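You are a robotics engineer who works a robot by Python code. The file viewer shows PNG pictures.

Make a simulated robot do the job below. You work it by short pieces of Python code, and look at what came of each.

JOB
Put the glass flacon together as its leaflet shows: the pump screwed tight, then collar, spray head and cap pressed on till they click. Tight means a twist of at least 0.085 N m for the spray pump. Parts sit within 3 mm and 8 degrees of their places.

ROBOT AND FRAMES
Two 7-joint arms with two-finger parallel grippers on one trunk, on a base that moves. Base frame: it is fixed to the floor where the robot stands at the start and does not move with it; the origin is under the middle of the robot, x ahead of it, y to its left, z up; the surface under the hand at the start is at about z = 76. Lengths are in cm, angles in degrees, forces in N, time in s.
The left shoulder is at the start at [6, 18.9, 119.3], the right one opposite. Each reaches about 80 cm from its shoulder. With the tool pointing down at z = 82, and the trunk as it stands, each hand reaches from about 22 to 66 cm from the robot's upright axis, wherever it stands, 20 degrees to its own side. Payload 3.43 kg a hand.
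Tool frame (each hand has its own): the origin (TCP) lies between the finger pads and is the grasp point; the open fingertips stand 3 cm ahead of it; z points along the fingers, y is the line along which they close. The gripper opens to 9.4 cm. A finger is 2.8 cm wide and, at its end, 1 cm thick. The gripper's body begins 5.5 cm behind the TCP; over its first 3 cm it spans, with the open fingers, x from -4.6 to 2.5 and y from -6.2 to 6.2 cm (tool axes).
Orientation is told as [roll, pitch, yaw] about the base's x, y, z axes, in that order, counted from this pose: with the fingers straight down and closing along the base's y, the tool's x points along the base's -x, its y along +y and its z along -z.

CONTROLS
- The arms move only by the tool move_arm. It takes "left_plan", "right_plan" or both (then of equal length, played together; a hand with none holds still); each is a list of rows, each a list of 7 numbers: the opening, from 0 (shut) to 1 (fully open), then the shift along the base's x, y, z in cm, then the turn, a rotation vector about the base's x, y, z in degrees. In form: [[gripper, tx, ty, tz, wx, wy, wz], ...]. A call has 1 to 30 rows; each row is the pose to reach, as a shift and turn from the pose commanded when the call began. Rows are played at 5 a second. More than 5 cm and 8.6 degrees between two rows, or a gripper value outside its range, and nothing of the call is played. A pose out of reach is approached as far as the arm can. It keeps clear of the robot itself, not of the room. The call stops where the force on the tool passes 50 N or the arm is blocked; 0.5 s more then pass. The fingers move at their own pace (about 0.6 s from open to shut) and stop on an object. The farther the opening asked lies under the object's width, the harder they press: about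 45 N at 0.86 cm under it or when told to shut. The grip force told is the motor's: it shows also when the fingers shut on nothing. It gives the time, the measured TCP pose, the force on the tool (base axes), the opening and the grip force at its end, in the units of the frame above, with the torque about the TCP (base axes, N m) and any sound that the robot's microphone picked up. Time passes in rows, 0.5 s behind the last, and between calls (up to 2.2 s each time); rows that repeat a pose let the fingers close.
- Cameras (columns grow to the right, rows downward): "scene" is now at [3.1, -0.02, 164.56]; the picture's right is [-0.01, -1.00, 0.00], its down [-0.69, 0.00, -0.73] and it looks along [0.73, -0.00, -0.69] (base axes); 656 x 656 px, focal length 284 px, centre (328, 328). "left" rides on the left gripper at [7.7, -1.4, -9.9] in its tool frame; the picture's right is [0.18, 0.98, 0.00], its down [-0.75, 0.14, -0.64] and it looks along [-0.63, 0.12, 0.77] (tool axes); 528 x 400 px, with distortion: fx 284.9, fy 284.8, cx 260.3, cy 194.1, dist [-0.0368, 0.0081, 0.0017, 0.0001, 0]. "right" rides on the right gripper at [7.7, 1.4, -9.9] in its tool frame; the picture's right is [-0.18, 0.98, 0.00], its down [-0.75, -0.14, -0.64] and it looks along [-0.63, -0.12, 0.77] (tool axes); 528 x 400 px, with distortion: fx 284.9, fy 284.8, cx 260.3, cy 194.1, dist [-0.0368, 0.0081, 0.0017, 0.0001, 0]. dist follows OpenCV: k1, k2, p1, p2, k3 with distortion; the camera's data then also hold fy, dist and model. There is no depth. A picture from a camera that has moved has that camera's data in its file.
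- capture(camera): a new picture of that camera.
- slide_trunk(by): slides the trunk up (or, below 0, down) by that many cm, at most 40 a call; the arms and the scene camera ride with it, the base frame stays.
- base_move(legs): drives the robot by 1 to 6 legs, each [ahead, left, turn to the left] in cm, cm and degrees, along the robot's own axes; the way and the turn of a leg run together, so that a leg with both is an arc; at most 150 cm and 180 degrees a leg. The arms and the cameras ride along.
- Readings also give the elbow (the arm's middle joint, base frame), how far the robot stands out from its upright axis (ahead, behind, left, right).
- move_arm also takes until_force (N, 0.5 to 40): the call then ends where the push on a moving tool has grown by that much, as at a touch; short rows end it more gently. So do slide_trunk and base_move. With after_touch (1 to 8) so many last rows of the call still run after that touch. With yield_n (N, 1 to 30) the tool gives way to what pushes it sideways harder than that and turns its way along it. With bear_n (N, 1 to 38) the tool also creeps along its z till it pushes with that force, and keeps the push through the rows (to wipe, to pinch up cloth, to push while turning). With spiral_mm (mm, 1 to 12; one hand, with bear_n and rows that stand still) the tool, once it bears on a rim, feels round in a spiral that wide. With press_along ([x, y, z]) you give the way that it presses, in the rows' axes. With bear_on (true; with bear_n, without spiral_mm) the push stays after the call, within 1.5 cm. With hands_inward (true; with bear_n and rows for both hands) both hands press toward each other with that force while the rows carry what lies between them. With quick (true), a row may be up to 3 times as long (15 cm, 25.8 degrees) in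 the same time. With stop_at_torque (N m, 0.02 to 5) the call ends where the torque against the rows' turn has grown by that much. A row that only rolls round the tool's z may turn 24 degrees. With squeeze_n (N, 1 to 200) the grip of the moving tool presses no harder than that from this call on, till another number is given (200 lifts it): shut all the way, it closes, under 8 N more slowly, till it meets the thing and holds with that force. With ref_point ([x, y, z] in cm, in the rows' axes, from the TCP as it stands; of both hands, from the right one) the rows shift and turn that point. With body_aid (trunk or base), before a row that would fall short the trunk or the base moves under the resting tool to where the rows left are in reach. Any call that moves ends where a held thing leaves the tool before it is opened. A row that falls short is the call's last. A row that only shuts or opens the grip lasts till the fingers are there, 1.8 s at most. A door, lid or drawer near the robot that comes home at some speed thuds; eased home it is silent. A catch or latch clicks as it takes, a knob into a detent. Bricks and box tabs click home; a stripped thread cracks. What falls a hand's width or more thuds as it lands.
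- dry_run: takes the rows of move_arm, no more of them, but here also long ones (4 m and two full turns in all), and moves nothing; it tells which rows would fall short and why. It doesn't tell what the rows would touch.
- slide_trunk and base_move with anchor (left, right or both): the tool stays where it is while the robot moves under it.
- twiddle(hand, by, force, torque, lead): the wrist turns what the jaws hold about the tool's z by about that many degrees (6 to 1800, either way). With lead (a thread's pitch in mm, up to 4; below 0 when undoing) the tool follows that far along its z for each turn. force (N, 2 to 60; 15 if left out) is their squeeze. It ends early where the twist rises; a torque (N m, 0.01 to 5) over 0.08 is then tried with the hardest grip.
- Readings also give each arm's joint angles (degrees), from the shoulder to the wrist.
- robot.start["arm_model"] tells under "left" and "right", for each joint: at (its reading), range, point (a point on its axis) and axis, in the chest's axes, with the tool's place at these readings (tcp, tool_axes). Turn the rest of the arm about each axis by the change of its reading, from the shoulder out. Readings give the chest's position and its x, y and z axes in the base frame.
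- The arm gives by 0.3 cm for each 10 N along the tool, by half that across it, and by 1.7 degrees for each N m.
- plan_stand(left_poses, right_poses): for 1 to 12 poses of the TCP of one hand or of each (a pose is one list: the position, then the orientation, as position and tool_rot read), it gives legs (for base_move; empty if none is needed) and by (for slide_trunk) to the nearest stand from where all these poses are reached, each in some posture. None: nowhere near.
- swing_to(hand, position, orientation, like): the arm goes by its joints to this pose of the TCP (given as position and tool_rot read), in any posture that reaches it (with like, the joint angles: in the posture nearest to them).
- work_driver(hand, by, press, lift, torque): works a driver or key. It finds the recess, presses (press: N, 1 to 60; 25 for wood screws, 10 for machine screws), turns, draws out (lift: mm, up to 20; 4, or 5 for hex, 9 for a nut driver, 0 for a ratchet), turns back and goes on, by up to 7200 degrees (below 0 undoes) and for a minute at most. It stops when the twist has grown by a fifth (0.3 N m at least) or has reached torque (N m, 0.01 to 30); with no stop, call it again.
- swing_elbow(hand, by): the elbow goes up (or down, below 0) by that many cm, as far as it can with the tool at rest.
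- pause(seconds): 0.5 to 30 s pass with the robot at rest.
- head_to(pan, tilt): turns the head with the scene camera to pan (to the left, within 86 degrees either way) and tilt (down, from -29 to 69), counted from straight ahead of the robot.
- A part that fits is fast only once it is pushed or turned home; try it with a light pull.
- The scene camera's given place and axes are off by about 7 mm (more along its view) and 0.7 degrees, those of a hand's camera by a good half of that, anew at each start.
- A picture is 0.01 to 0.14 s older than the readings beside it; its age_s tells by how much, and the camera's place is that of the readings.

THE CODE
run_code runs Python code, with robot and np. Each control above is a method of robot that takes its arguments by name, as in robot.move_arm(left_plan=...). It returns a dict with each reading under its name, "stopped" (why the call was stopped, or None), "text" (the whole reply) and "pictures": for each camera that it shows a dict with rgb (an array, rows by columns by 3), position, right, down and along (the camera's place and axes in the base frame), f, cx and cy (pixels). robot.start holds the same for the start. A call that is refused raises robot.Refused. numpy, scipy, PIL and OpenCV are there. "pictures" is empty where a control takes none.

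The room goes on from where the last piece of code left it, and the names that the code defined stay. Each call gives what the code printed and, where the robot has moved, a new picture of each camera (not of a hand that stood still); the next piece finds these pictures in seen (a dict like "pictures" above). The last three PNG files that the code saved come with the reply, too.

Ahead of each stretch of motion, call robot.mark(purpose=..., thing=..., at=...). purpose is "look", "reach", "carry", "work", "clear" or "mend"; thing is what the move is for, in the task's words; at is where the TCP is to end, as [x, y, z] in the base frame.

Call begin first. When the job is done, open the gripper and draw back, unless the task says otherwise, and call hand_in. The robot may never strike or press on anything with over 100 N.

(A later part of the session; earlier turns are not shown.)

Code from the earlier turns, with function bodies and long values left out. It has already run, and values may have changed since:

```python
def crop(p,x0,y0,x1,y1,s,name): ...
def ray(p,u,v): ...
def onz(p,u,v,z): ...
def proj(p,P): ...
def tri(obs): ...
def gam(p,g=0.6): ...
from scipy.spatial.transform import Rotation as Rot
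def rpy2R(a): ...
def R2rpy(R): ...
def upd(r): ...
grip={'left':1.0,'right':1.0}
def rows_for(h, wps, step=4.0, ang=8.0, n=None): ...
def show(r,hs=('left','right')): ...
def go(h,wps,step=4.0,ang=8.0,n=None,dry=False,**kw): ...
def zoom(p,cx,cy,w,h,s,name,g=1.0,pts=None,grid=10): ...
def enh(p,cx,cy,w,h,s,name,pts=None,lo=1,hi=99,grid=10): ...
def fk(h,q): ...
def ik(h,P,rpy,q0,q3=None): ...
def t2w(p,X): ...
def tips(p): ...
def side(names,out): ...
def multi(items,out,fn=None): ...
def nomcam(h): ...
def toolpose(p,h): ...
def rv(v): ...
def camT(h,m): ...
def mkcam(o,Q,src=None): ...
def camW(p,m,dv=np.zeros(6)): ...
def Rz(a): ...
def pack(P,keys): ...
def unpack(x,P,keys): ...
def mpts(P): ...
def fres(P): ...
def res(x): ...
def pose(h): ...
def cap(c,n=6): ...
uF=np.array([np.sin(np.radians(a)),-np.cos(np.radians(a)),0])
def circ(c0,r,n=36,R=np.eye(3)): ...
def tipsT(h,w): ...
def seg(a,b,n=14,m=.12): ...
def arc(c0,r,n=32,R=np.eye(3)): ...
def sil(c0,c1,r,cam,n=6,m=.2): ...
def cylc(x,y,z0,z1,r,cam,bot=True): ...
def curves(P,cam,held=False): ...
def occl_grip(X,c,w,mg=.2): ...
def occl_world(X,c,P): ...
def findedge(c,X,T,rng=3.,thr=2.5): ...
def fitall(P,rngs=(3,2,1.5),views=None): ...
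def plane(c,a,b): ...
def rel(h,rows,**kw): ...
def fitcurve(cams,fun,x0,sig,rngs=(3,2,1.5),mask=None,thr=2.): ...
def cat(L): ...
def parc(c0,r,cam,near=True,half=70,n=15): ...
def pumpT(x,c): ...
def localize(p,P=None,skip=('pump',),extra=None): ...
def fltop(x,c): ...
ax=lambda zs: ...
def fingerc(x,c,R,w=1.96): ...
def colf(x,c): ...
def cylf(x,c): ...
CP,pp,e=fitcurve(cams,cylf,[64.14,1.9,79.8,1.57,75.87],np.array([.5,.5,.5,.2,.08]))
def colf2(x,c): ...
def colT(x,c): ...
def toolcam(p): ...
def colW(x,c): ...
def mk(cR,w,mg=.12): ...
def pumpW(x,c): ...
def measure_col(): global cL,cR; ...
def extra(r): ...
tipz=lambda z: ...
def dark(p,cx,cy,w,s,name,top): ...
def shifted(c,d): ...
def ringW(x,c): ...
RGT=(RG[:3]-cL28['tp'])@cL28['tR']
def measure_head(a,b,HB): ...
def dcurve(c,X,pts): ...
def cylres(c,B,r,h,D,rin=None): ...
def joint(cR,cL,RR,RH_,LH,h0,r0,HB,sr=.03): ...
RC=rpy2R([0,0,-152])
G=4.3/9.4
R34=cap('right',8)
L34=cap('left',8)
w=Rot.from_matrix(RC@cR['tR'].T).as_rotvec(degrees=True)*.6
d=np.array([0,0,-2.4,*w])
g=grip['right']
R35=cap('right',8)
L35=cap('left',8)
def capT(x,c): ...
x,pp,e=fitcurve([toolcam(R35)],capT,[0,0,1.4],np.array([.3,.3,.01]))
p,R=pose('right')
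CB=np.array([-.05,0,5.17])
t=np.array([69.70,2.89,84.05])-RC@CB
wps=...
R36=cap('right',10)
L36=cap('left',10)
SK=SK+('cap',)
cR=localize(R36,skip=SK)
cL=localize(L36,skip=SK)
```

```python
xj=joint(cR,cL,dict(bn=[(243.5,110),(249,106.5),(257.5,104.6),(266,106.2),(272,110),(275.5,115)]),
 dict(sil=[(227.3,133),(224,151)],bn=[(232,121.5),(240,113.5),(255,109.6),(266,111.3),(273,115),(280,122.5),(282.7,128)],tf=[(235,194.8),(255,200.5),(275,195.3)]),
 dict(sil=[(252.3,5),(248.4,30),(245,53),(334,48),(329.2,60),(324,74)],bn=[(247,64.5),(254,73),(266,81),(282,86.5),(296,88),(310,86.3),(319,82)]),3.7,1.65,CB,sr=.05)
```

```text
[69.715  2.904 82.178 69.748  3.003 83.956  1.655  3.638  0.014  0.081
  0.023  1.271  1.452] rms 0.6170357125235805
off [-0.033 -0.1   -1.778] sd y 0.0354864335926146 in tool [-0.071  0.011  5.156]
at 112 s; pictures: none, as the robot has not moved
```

```python
robot.mark(purpose="work", thing="cap", at=[69.75,2.93,87.35])
r=rel('right',[[0,-.02,-.06,-.1,0,0,0],[0,-.03,-.09,-.2,0,0,0]])
r=rel('right',[[0,0,0,0,0,0,0]]*3,bear_n=22,spiral_mm=2);extra(r)
R37=cap('right',8);L37=cap('left',8);cL=localize(L37,skip=SK);p,R=pose('right')
print(p,R2rpy(R),p+R@CB,t2w(cL,RGT))
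dark(R37,256,145,124,5,'/tmp/d0.bmp',170);dark(L37,288,82,124,5,'/tmp/d1.bmp',170);side(['/tmp/d0.bmp','/tmp/d1.bmp'],'a.png')
```

```text
t 112.7 stopped: None []
  left [69.49, 6.32, 80.11] [-0.3, 75.3, 94.4] F [0.1, -0.5, 0.0] T [-0.01, 0.02, 0.0] w 3.17 gf 25.8 q [-38.1, 63.5, 44.7, 53.5, -52.1, -63.4, -165.3]
  right [69.74, 2.85, 88.93] [0.3, 0.2, -151.8] F [-0.4, 0.5, 0.2] T [0.0, 0.0, -0.02] w 3.2 gf 40.0 q [16.7, 17.1, 39.4, 97.3, -0.3, 25.8, 135.1]
t 130.6 stopped: None []
  left [69.48, 6.3, 80.11] [-0.1, 75.2, 94.7] F [1.4, -0.4, 0.0] T [-0.04, 0.08, 0.02] w 3.17 gf 26.5 q [-38.1, 63.7, 44.6, 53.4, -52.1, -63.4, -165.2]
  right [69.76, 2.99, 87.63] [0.4, -0.2, -152.9] F [-1.8, -2.4, 8.9] T [-0.13, 0.12, 0.01] w 3.2 gf 40.2 q [16.3, 19.5, 39.8, 96.3, -1.2, 24.2, 137.1]
{'stopped': None, 'time': 130.6, 'left_mean force': [0.46, -1.33, 0.15], 'right_mean force': [-0.45, 1.08, 7.35], "right joints allow a turn about the tool's z of": [30.0, -300.0], 'the right tool went since the first touch': [0.05, 0.12, 0.0]}
loc left 99 [-0.037 -0.006 -0.061 -0.034 -0.012  0.055]
[69.792  3.    87.596] [   0.359   -0.249 -152.718] [69.742  2.938 82.426] [69.696  2.89  83.638]
at 131 s; pictures: scene, right, a.png
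```

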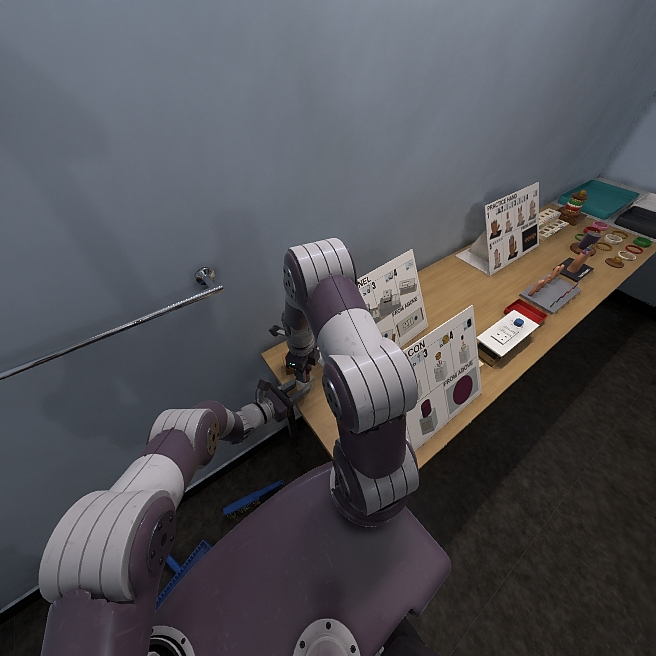

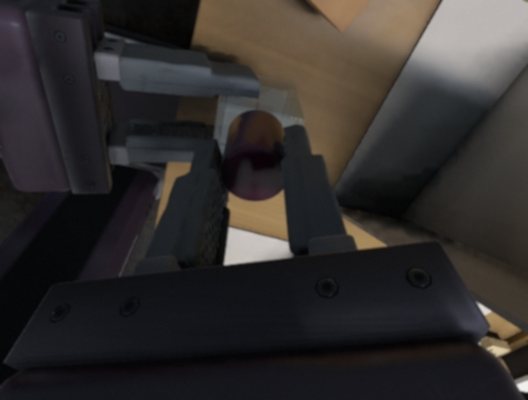

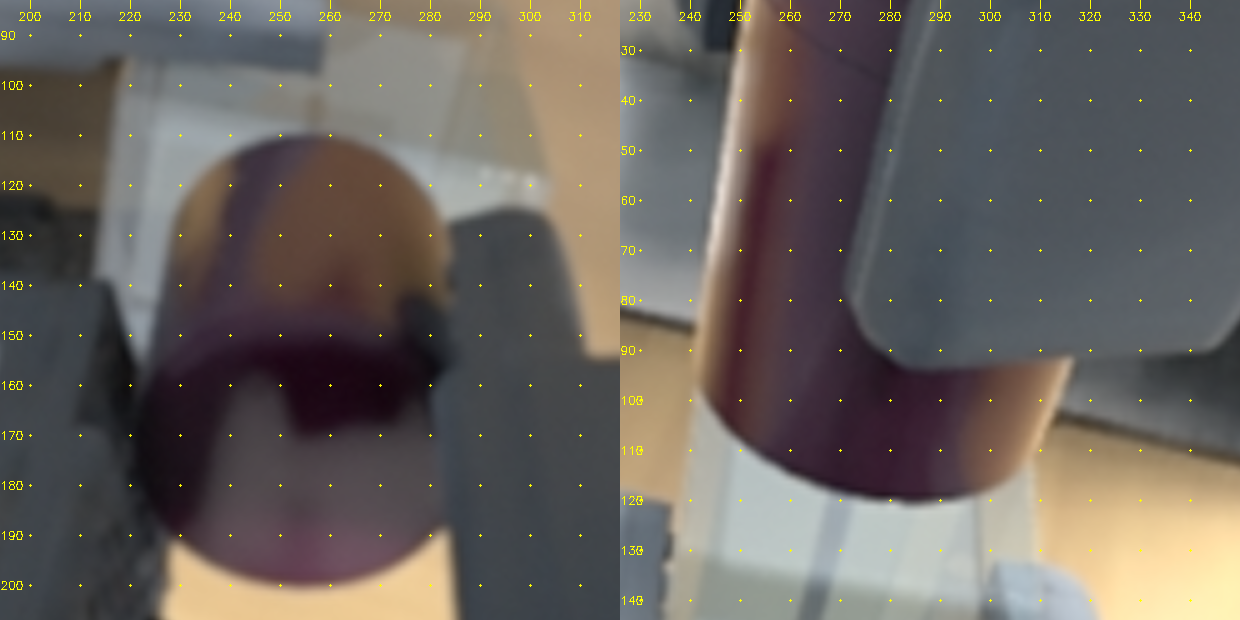

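```python
robot.mark(purpose="work", thing="cap", at=[69.75,2.93,87.35])
r=rel('right',[[0,-.04,-.06,0,0,0,0]]*5,bear_n=24);extra(r)
R38=cap('right',8);L38=cap('left',8);cL=localize(L38,skip=SK);p,R=pose('right')
print(p,R2rpy(R),p+R@CB,t2w(cL,RGT))
dark(L37,288,82,124,5,'/tmp/d0.bmp',170);dark(L38,288,82,124,5,'/tmp/d1.bmp',170);side(['/tmp/d0.bmp','/tmp/d1.bmp'],'a.png')
```

```text
t 131.7 stopped: None [('heard', 'snap')]
  left [69.48, 6.31, 80.11] [0.0, 75.2, 94.8] F [3.2, -1.3, -0.3] T [-0.06, 0.11, 0.07] w 3.17 gf 26.0 q [-38.1, 64.0, 44.4, 53.2, -52.0, -63.2, -165.0]
  right [69.75, 2.92, 87.47] [0.2, 0.0, -152.4] F [-4.5, -2.9, 23.9] T [-0.05, 0.18, -0.02] w 3.2 gf 40.3 q [16.6, 19.9, 39.9, 96.0, -0.5, 23.9, 135.8]
{'stopped': None, 'time': 131.7, 'left_mean force': [3.03, -1.38, -0.2], 'right_mean force': [-4.66, -1.42, 21.91], "right joints allow a turn about the tool's z of": [30.0, -300.0], 'heard': 'snap'}
loc left 101 [-0.039 -0.014 -0.069 -0.03  -0.     0.085]
[69.756  2.874 87.447] [   0.264    0.067 -152.27 ] [69.728  2.833 82.277] [69.707  2.891 83.629]
at 132 s; pictures: scene, a.png
```

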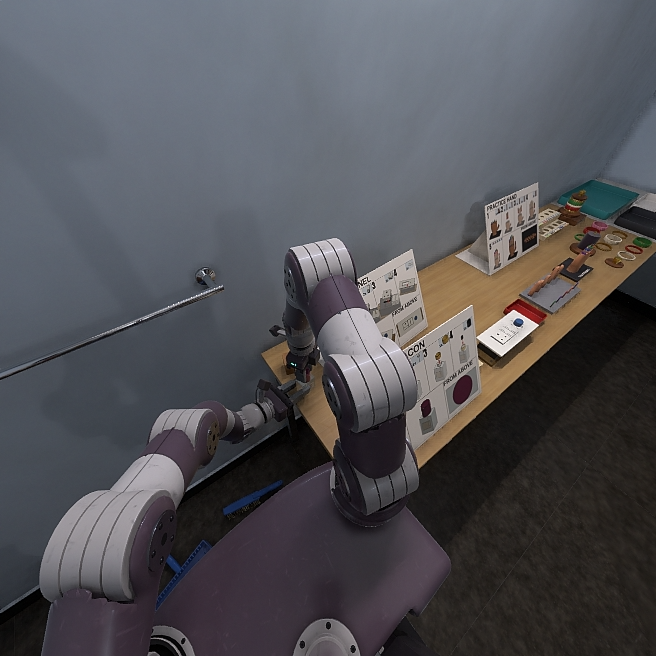

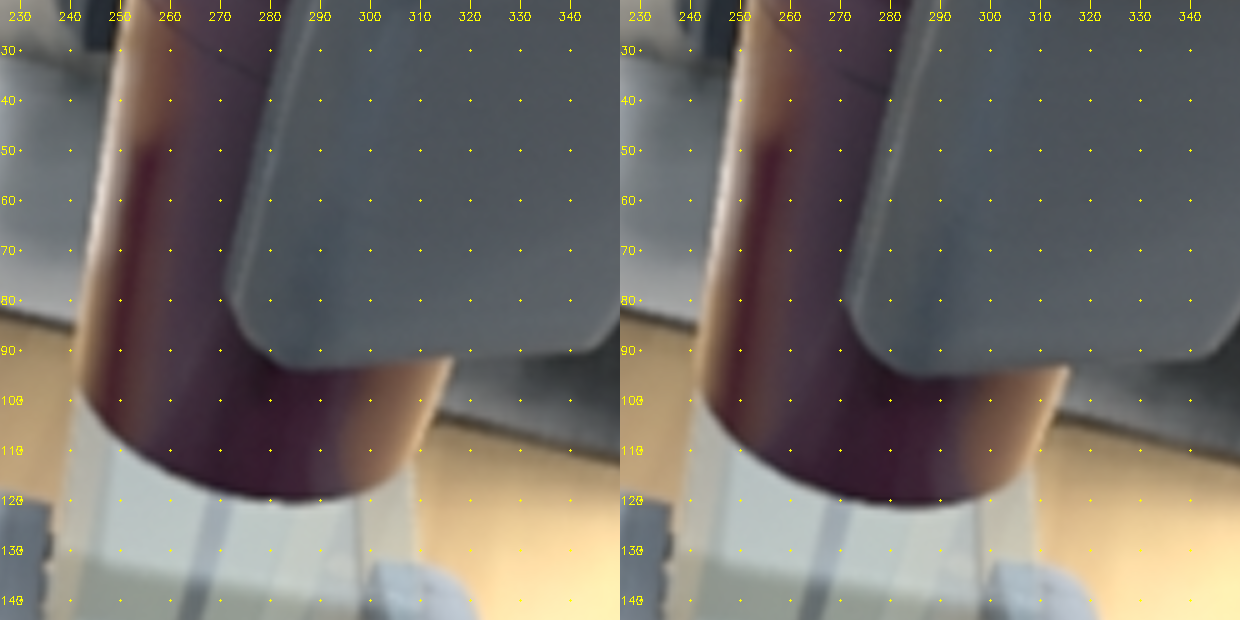

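```python
robot.mark(purpose="work", thing="cap, light pull", at=[69.7,2.88,87.55])
r=rel('right',[[0,-.08,-.03,.15,0,0,0]]);fz=r['right_contact_force'][2]
dz=max(0,fz)*.03+.14
r=rel('right',[[0,0,0,dz*.6,0,0,0]]+[[0,0,0,dz,0,0,0]]*3);extra(r)
L39=cap('left',8)
dark(L38,288,82,124,5,'/tmp/d0.bmp',170);dark(L39,288,82,124,5,'/tmp/d1.bmp',170);side(['/tmp/d0.bmp','/tmp/d1.bmp'],'a.png')
```

```text
t 132.1 stopped: None []
  left [69.48, 6.31, 80.11] [-0.1, 75.2, 94.7] F [1.1, -1.9, 0.1] T [0.02, 0.11, 0.14] w 3.17 gf 26.3 q [-38.1, 63.8, 44.5, 53.3, -51.9, -63.2, -165.2]
  right [69.74, 2.9, 87.47] [0.3, 0.3, -152.3] F [-2.6, -0.5, 18.9] T [-0.04, 0.08, -0.03] w 3.2 gf 39.7 q [16.7, 19.7, 39.9, 96.2, 0.0, 23.8, 135.2]
t 133.2 stopped: None []
  left [69.47, 6.34, 80.11] [-0.3, 75.4, 94.3] F [-1.2, 0.8, 0.4] T [-0.03, 0.01, 0.02] w 3.17 gf 26.0 q [-38.1, 63.5, 44.7, 53.6, -52.0, -63.5, -165.4]
  right [69.71, 2.92, 87.48] [0.2, 0.4, -152.2] F [0.6, -0.9, 0.1] T [0.03, -0.05, -0.04] w 3.2 gf 40.1 q [16.7, 19.2, 40.0, 96.7, 0.1, 23.5, 135.1]
{'stopped': None, 'time': 133.2, 'left_mean force': [-0.58, 0.05, 0.26], 'right_mean force': [0.78, -0.74, 0.15], "right joints allow a turn about the tool's z of": [30.0, -300.0]}
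at 133 s; pictures: scene, a.png
```

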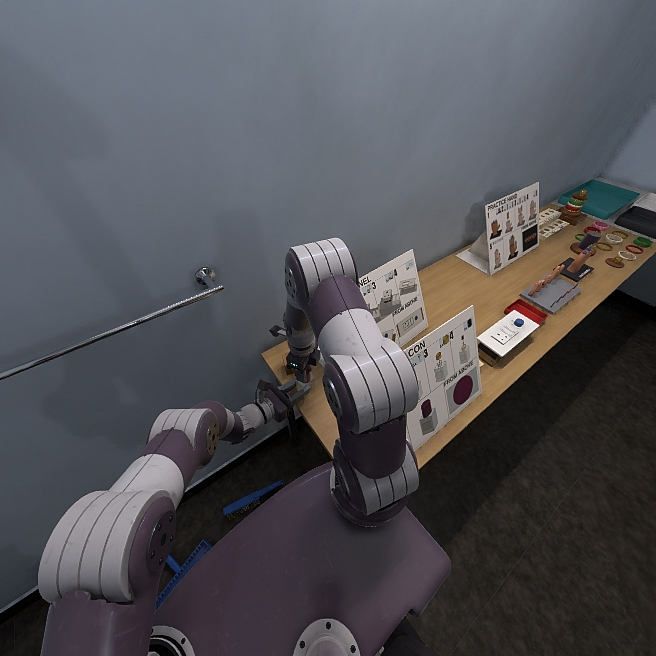

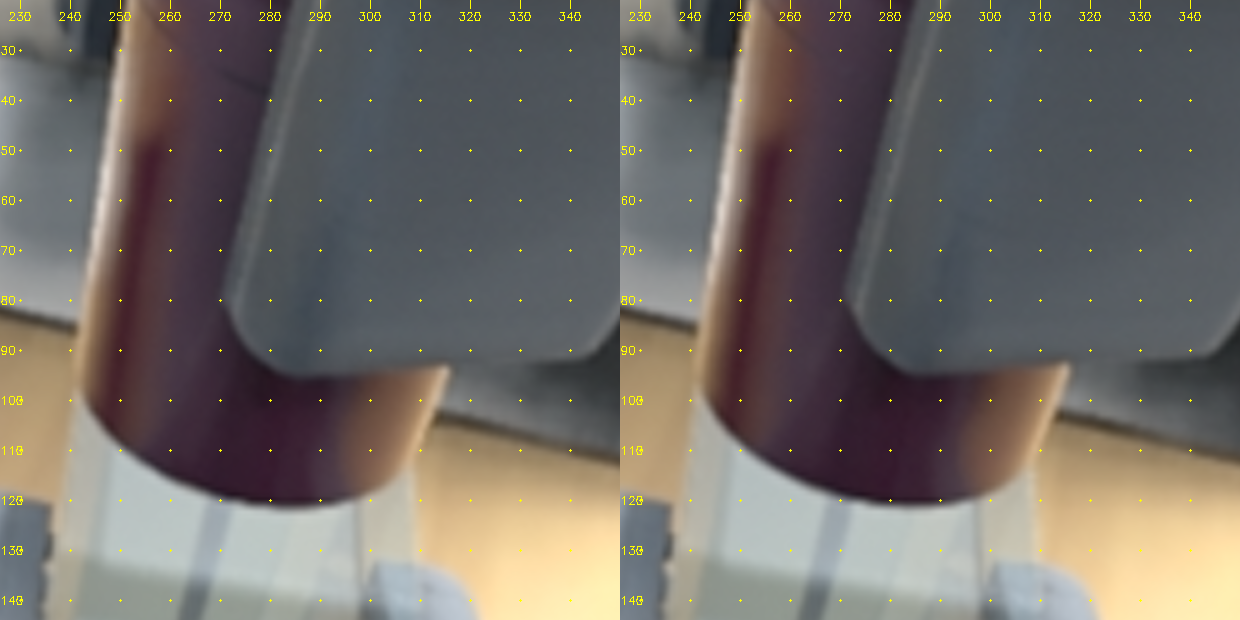

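```python
r=rel('right',[[0,0,0,.15,0,0,0]]*3);extra(r)
L40=cap('left',8)
dark(L39,288,82,124,5,'/tmp/d0.bmp',170);dark(L40,288,82,124,5,'/tmp/d1.bmp',170);side(['/tmp/d0.bmp','/tmp/d1.bmp'],'a.png')
```

```text
t 133.9 stopped: None []
  left [69.48, 6.34, 80.16] [-0.5, 75.4, 94.2] F [-0.9, 0.8, 1.8] T [-0.06, 0.03, -0.03] w 3.17 gf 25.8 q [-38.0, 63.5, 44.8, 53.5, -52.1, -63.5, -165.4]
  right [69.7, 2.85, 87.56] [0.2, 0.3, -152.2] F [0.8, -1.1, -2.2] T [-0.03, -0.12, -0.01] w 3.2 gf 39.9 q [16.7, 19.2, 40.0, 96.7, 0.2, 23.6, 135.0]
{'stopped': None, 'time': 133.9, 'left_mean force': [-1.43, 0.91, 1.1], 'right_mean force': [1.8, -0.57, -2.82], "right joints allow a turn about the tool's z of": [30.0, -300.0]}
at 134 s; pictures: scene, a.png
```

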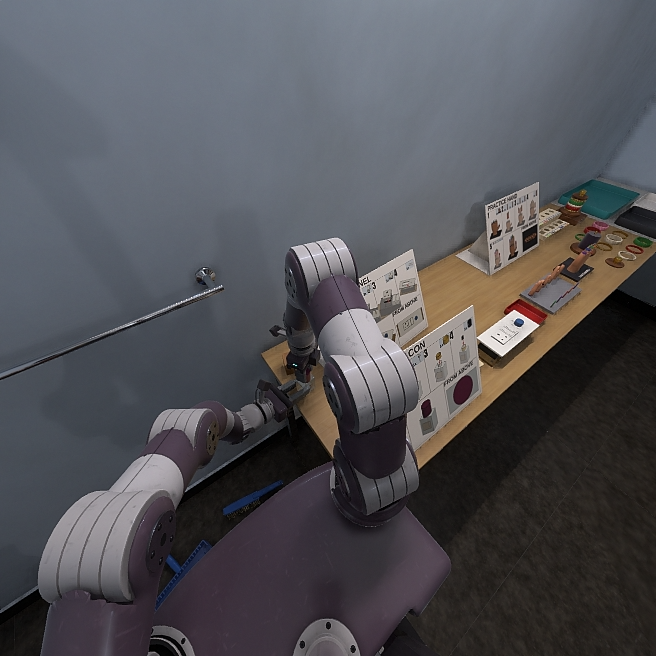

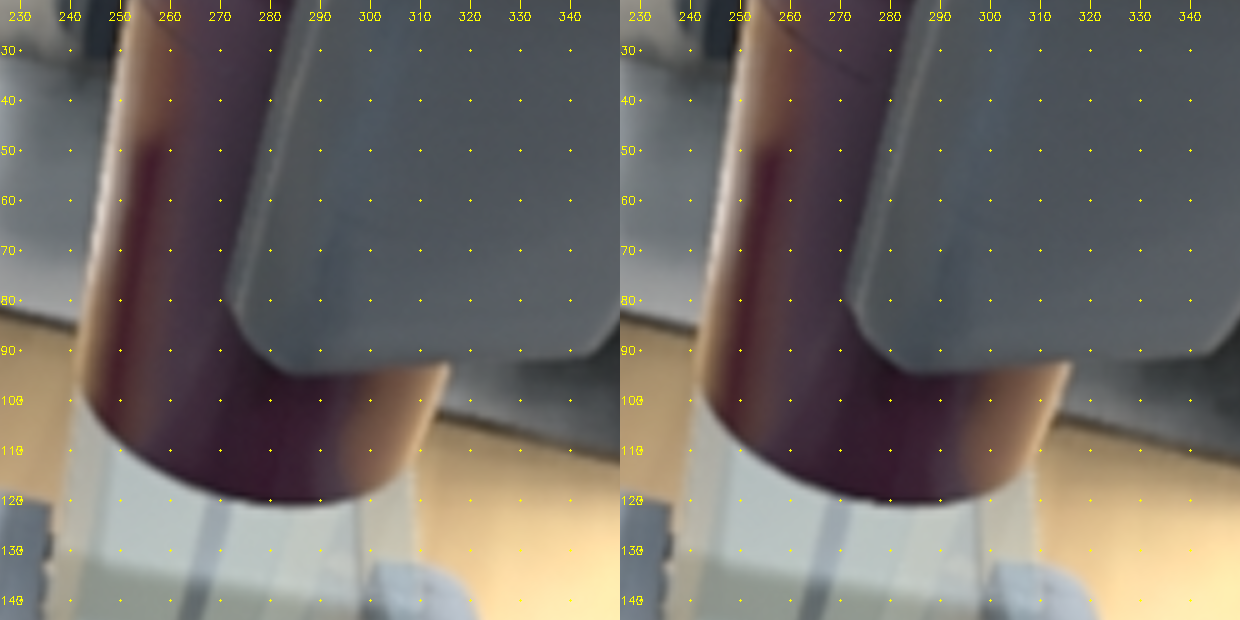

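```python
p,R=pose('right');g=5.0/9.4
robot.mark(purpose="clear", thing="cap", at=[67.5,5.5,99])
r=rel('right',[[g,0,0,-.12,0,0,0]]*3+[[g,0,0,1,0,0,0],[g,0,0,3.2,0,0,0],[g,-.4,.6,6,0,0,0],[g,-1.2,1.6,9,0,0,0],[g,-2,2.4,11,0,0,0],[g,-2.2,2.6,11.5,0,0,0]])
L41=cap('left',8)
p,R=pose('left');g=5.2/9.4
robot.mark(purpose="clear", thing="glass flacon", at=list(p-uF*11+[0,0,4.5]))
r=rel('left',[[g,0,0,0,0,0,0]]*3+[[g,*(-uF*s+[0,0,z]),0,0,0] for s,z in((1,.2),(3,.8),(5.5,1.8),(8,3),(10,4),(11,4.5))])
L42=cap('left',8);R42=cap('right',8)
multi([(L41,282,110,120,220,4),(L42,262,90,120,180,5),(R42,230,120,120,180,4)],'a.png')
cL=localize(L41,skip=SK);rg=t2w(cL,RGT)
def capW(x,c):
    o=c['position'];B=np.array(x[:3]);return cat([parc(B,x[3],o,True,75,25),sil(B,B+[x[4],0,3.2],x[3],o,12,.1)])
print(rg,fitcurve([cL],capW,[rg[0],rg[1],82.25,1.655,0],np.array([.3,.01,.3,.03,.2]))[::2])
```

```text
t 136.0 stopped: None []
  left [69.48, 6.32, 80.11] [-0.3, 75.2, 94.4] F [0.0, 0.9, 0.6] T [-0.01, 0.06, -0.02] w 3.17 gf 26.1 q [-38.1, 63.6, 44.6, 53.5, -52.1, -63.4, -165.3]
  right [67.33, 5.5, 98.96] [0.4, -0.2, -152.3] F [0.3, 0.7, -0.2] T [-0.01, -0.01, 0.0] w 5.0 gf 0.0 q [13.2, 1.6, 32.6, 106.4, -0.6, 39.1, 139.2]
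t 138.4 stopped: None []
  left [68.63, 17.23, 84.68] [-0.3, 75.1, 94.5] F [0.6, 0.4, -0.6] T [0.01, 0.0, 0.0] w 5.14 gf 0.1 q [-24.2, 44.5, 56.1, 70.9, -62.9, -71.2, -172.4]
  right [67.33, 5.53, 98.95] [0.2, -0.2, -152.3] F [-0.7, -0.4, 0.3] T [0.02, 0.01, -0.02] w 5.0 gf 0.1 q [13.2, 1.7, 32.5, 106.3, -0.5, 39.2, 139.1]
loc left 109 [-0.099  0.065 -0.01  -0.013  0.005 -0.017]
[69.697  2.903 83.632] (array([69.712,  2.903, 82.233,  1.66 , -0.007]), np.float64(0.3035335933131038))
at 138 s; pictures: scene, right, left, a.png
```

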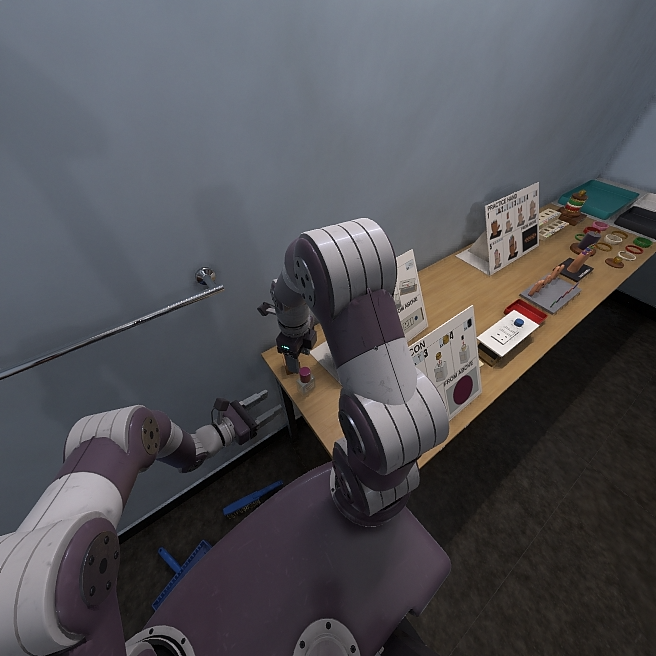

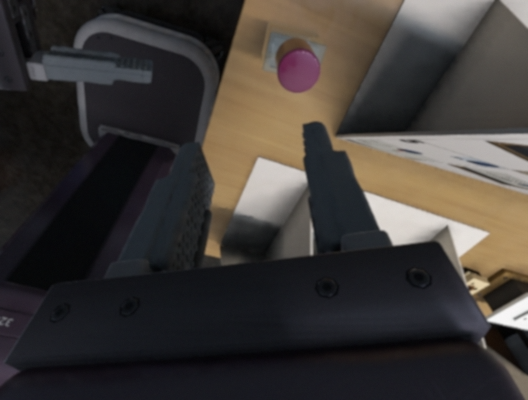

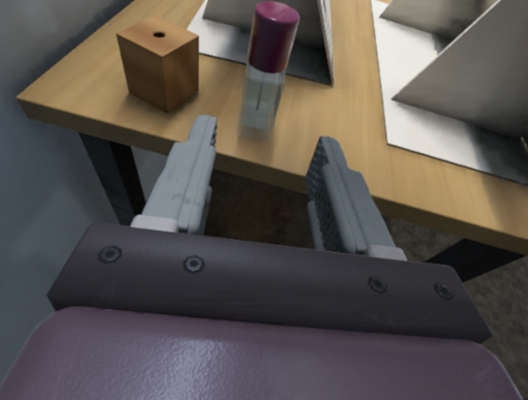

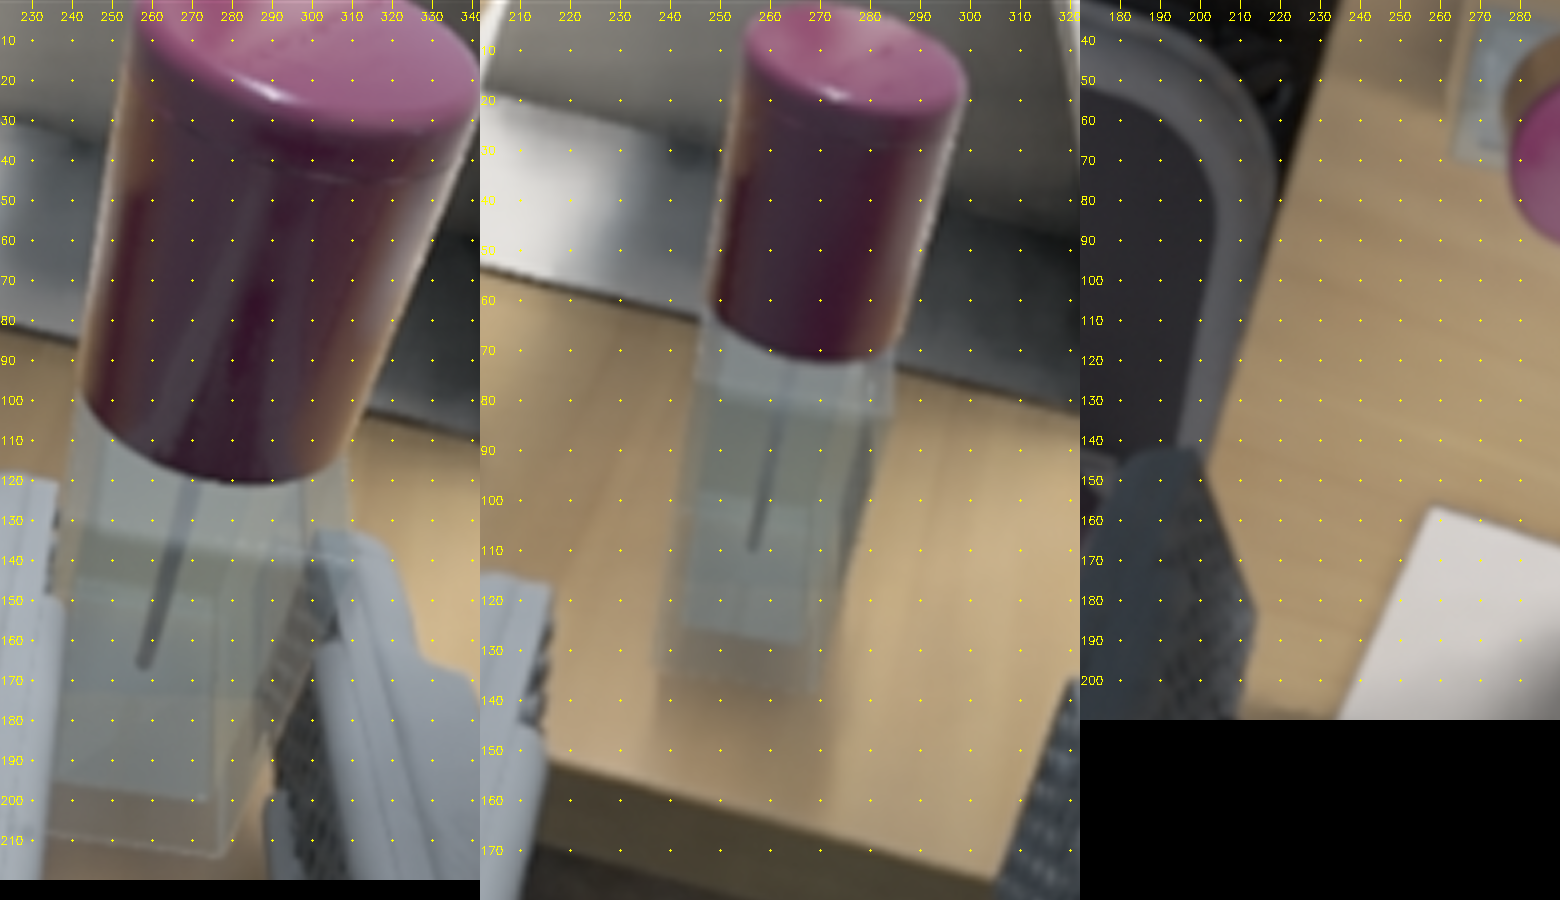

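Request:
hand_in()

```text
Handed in.
```

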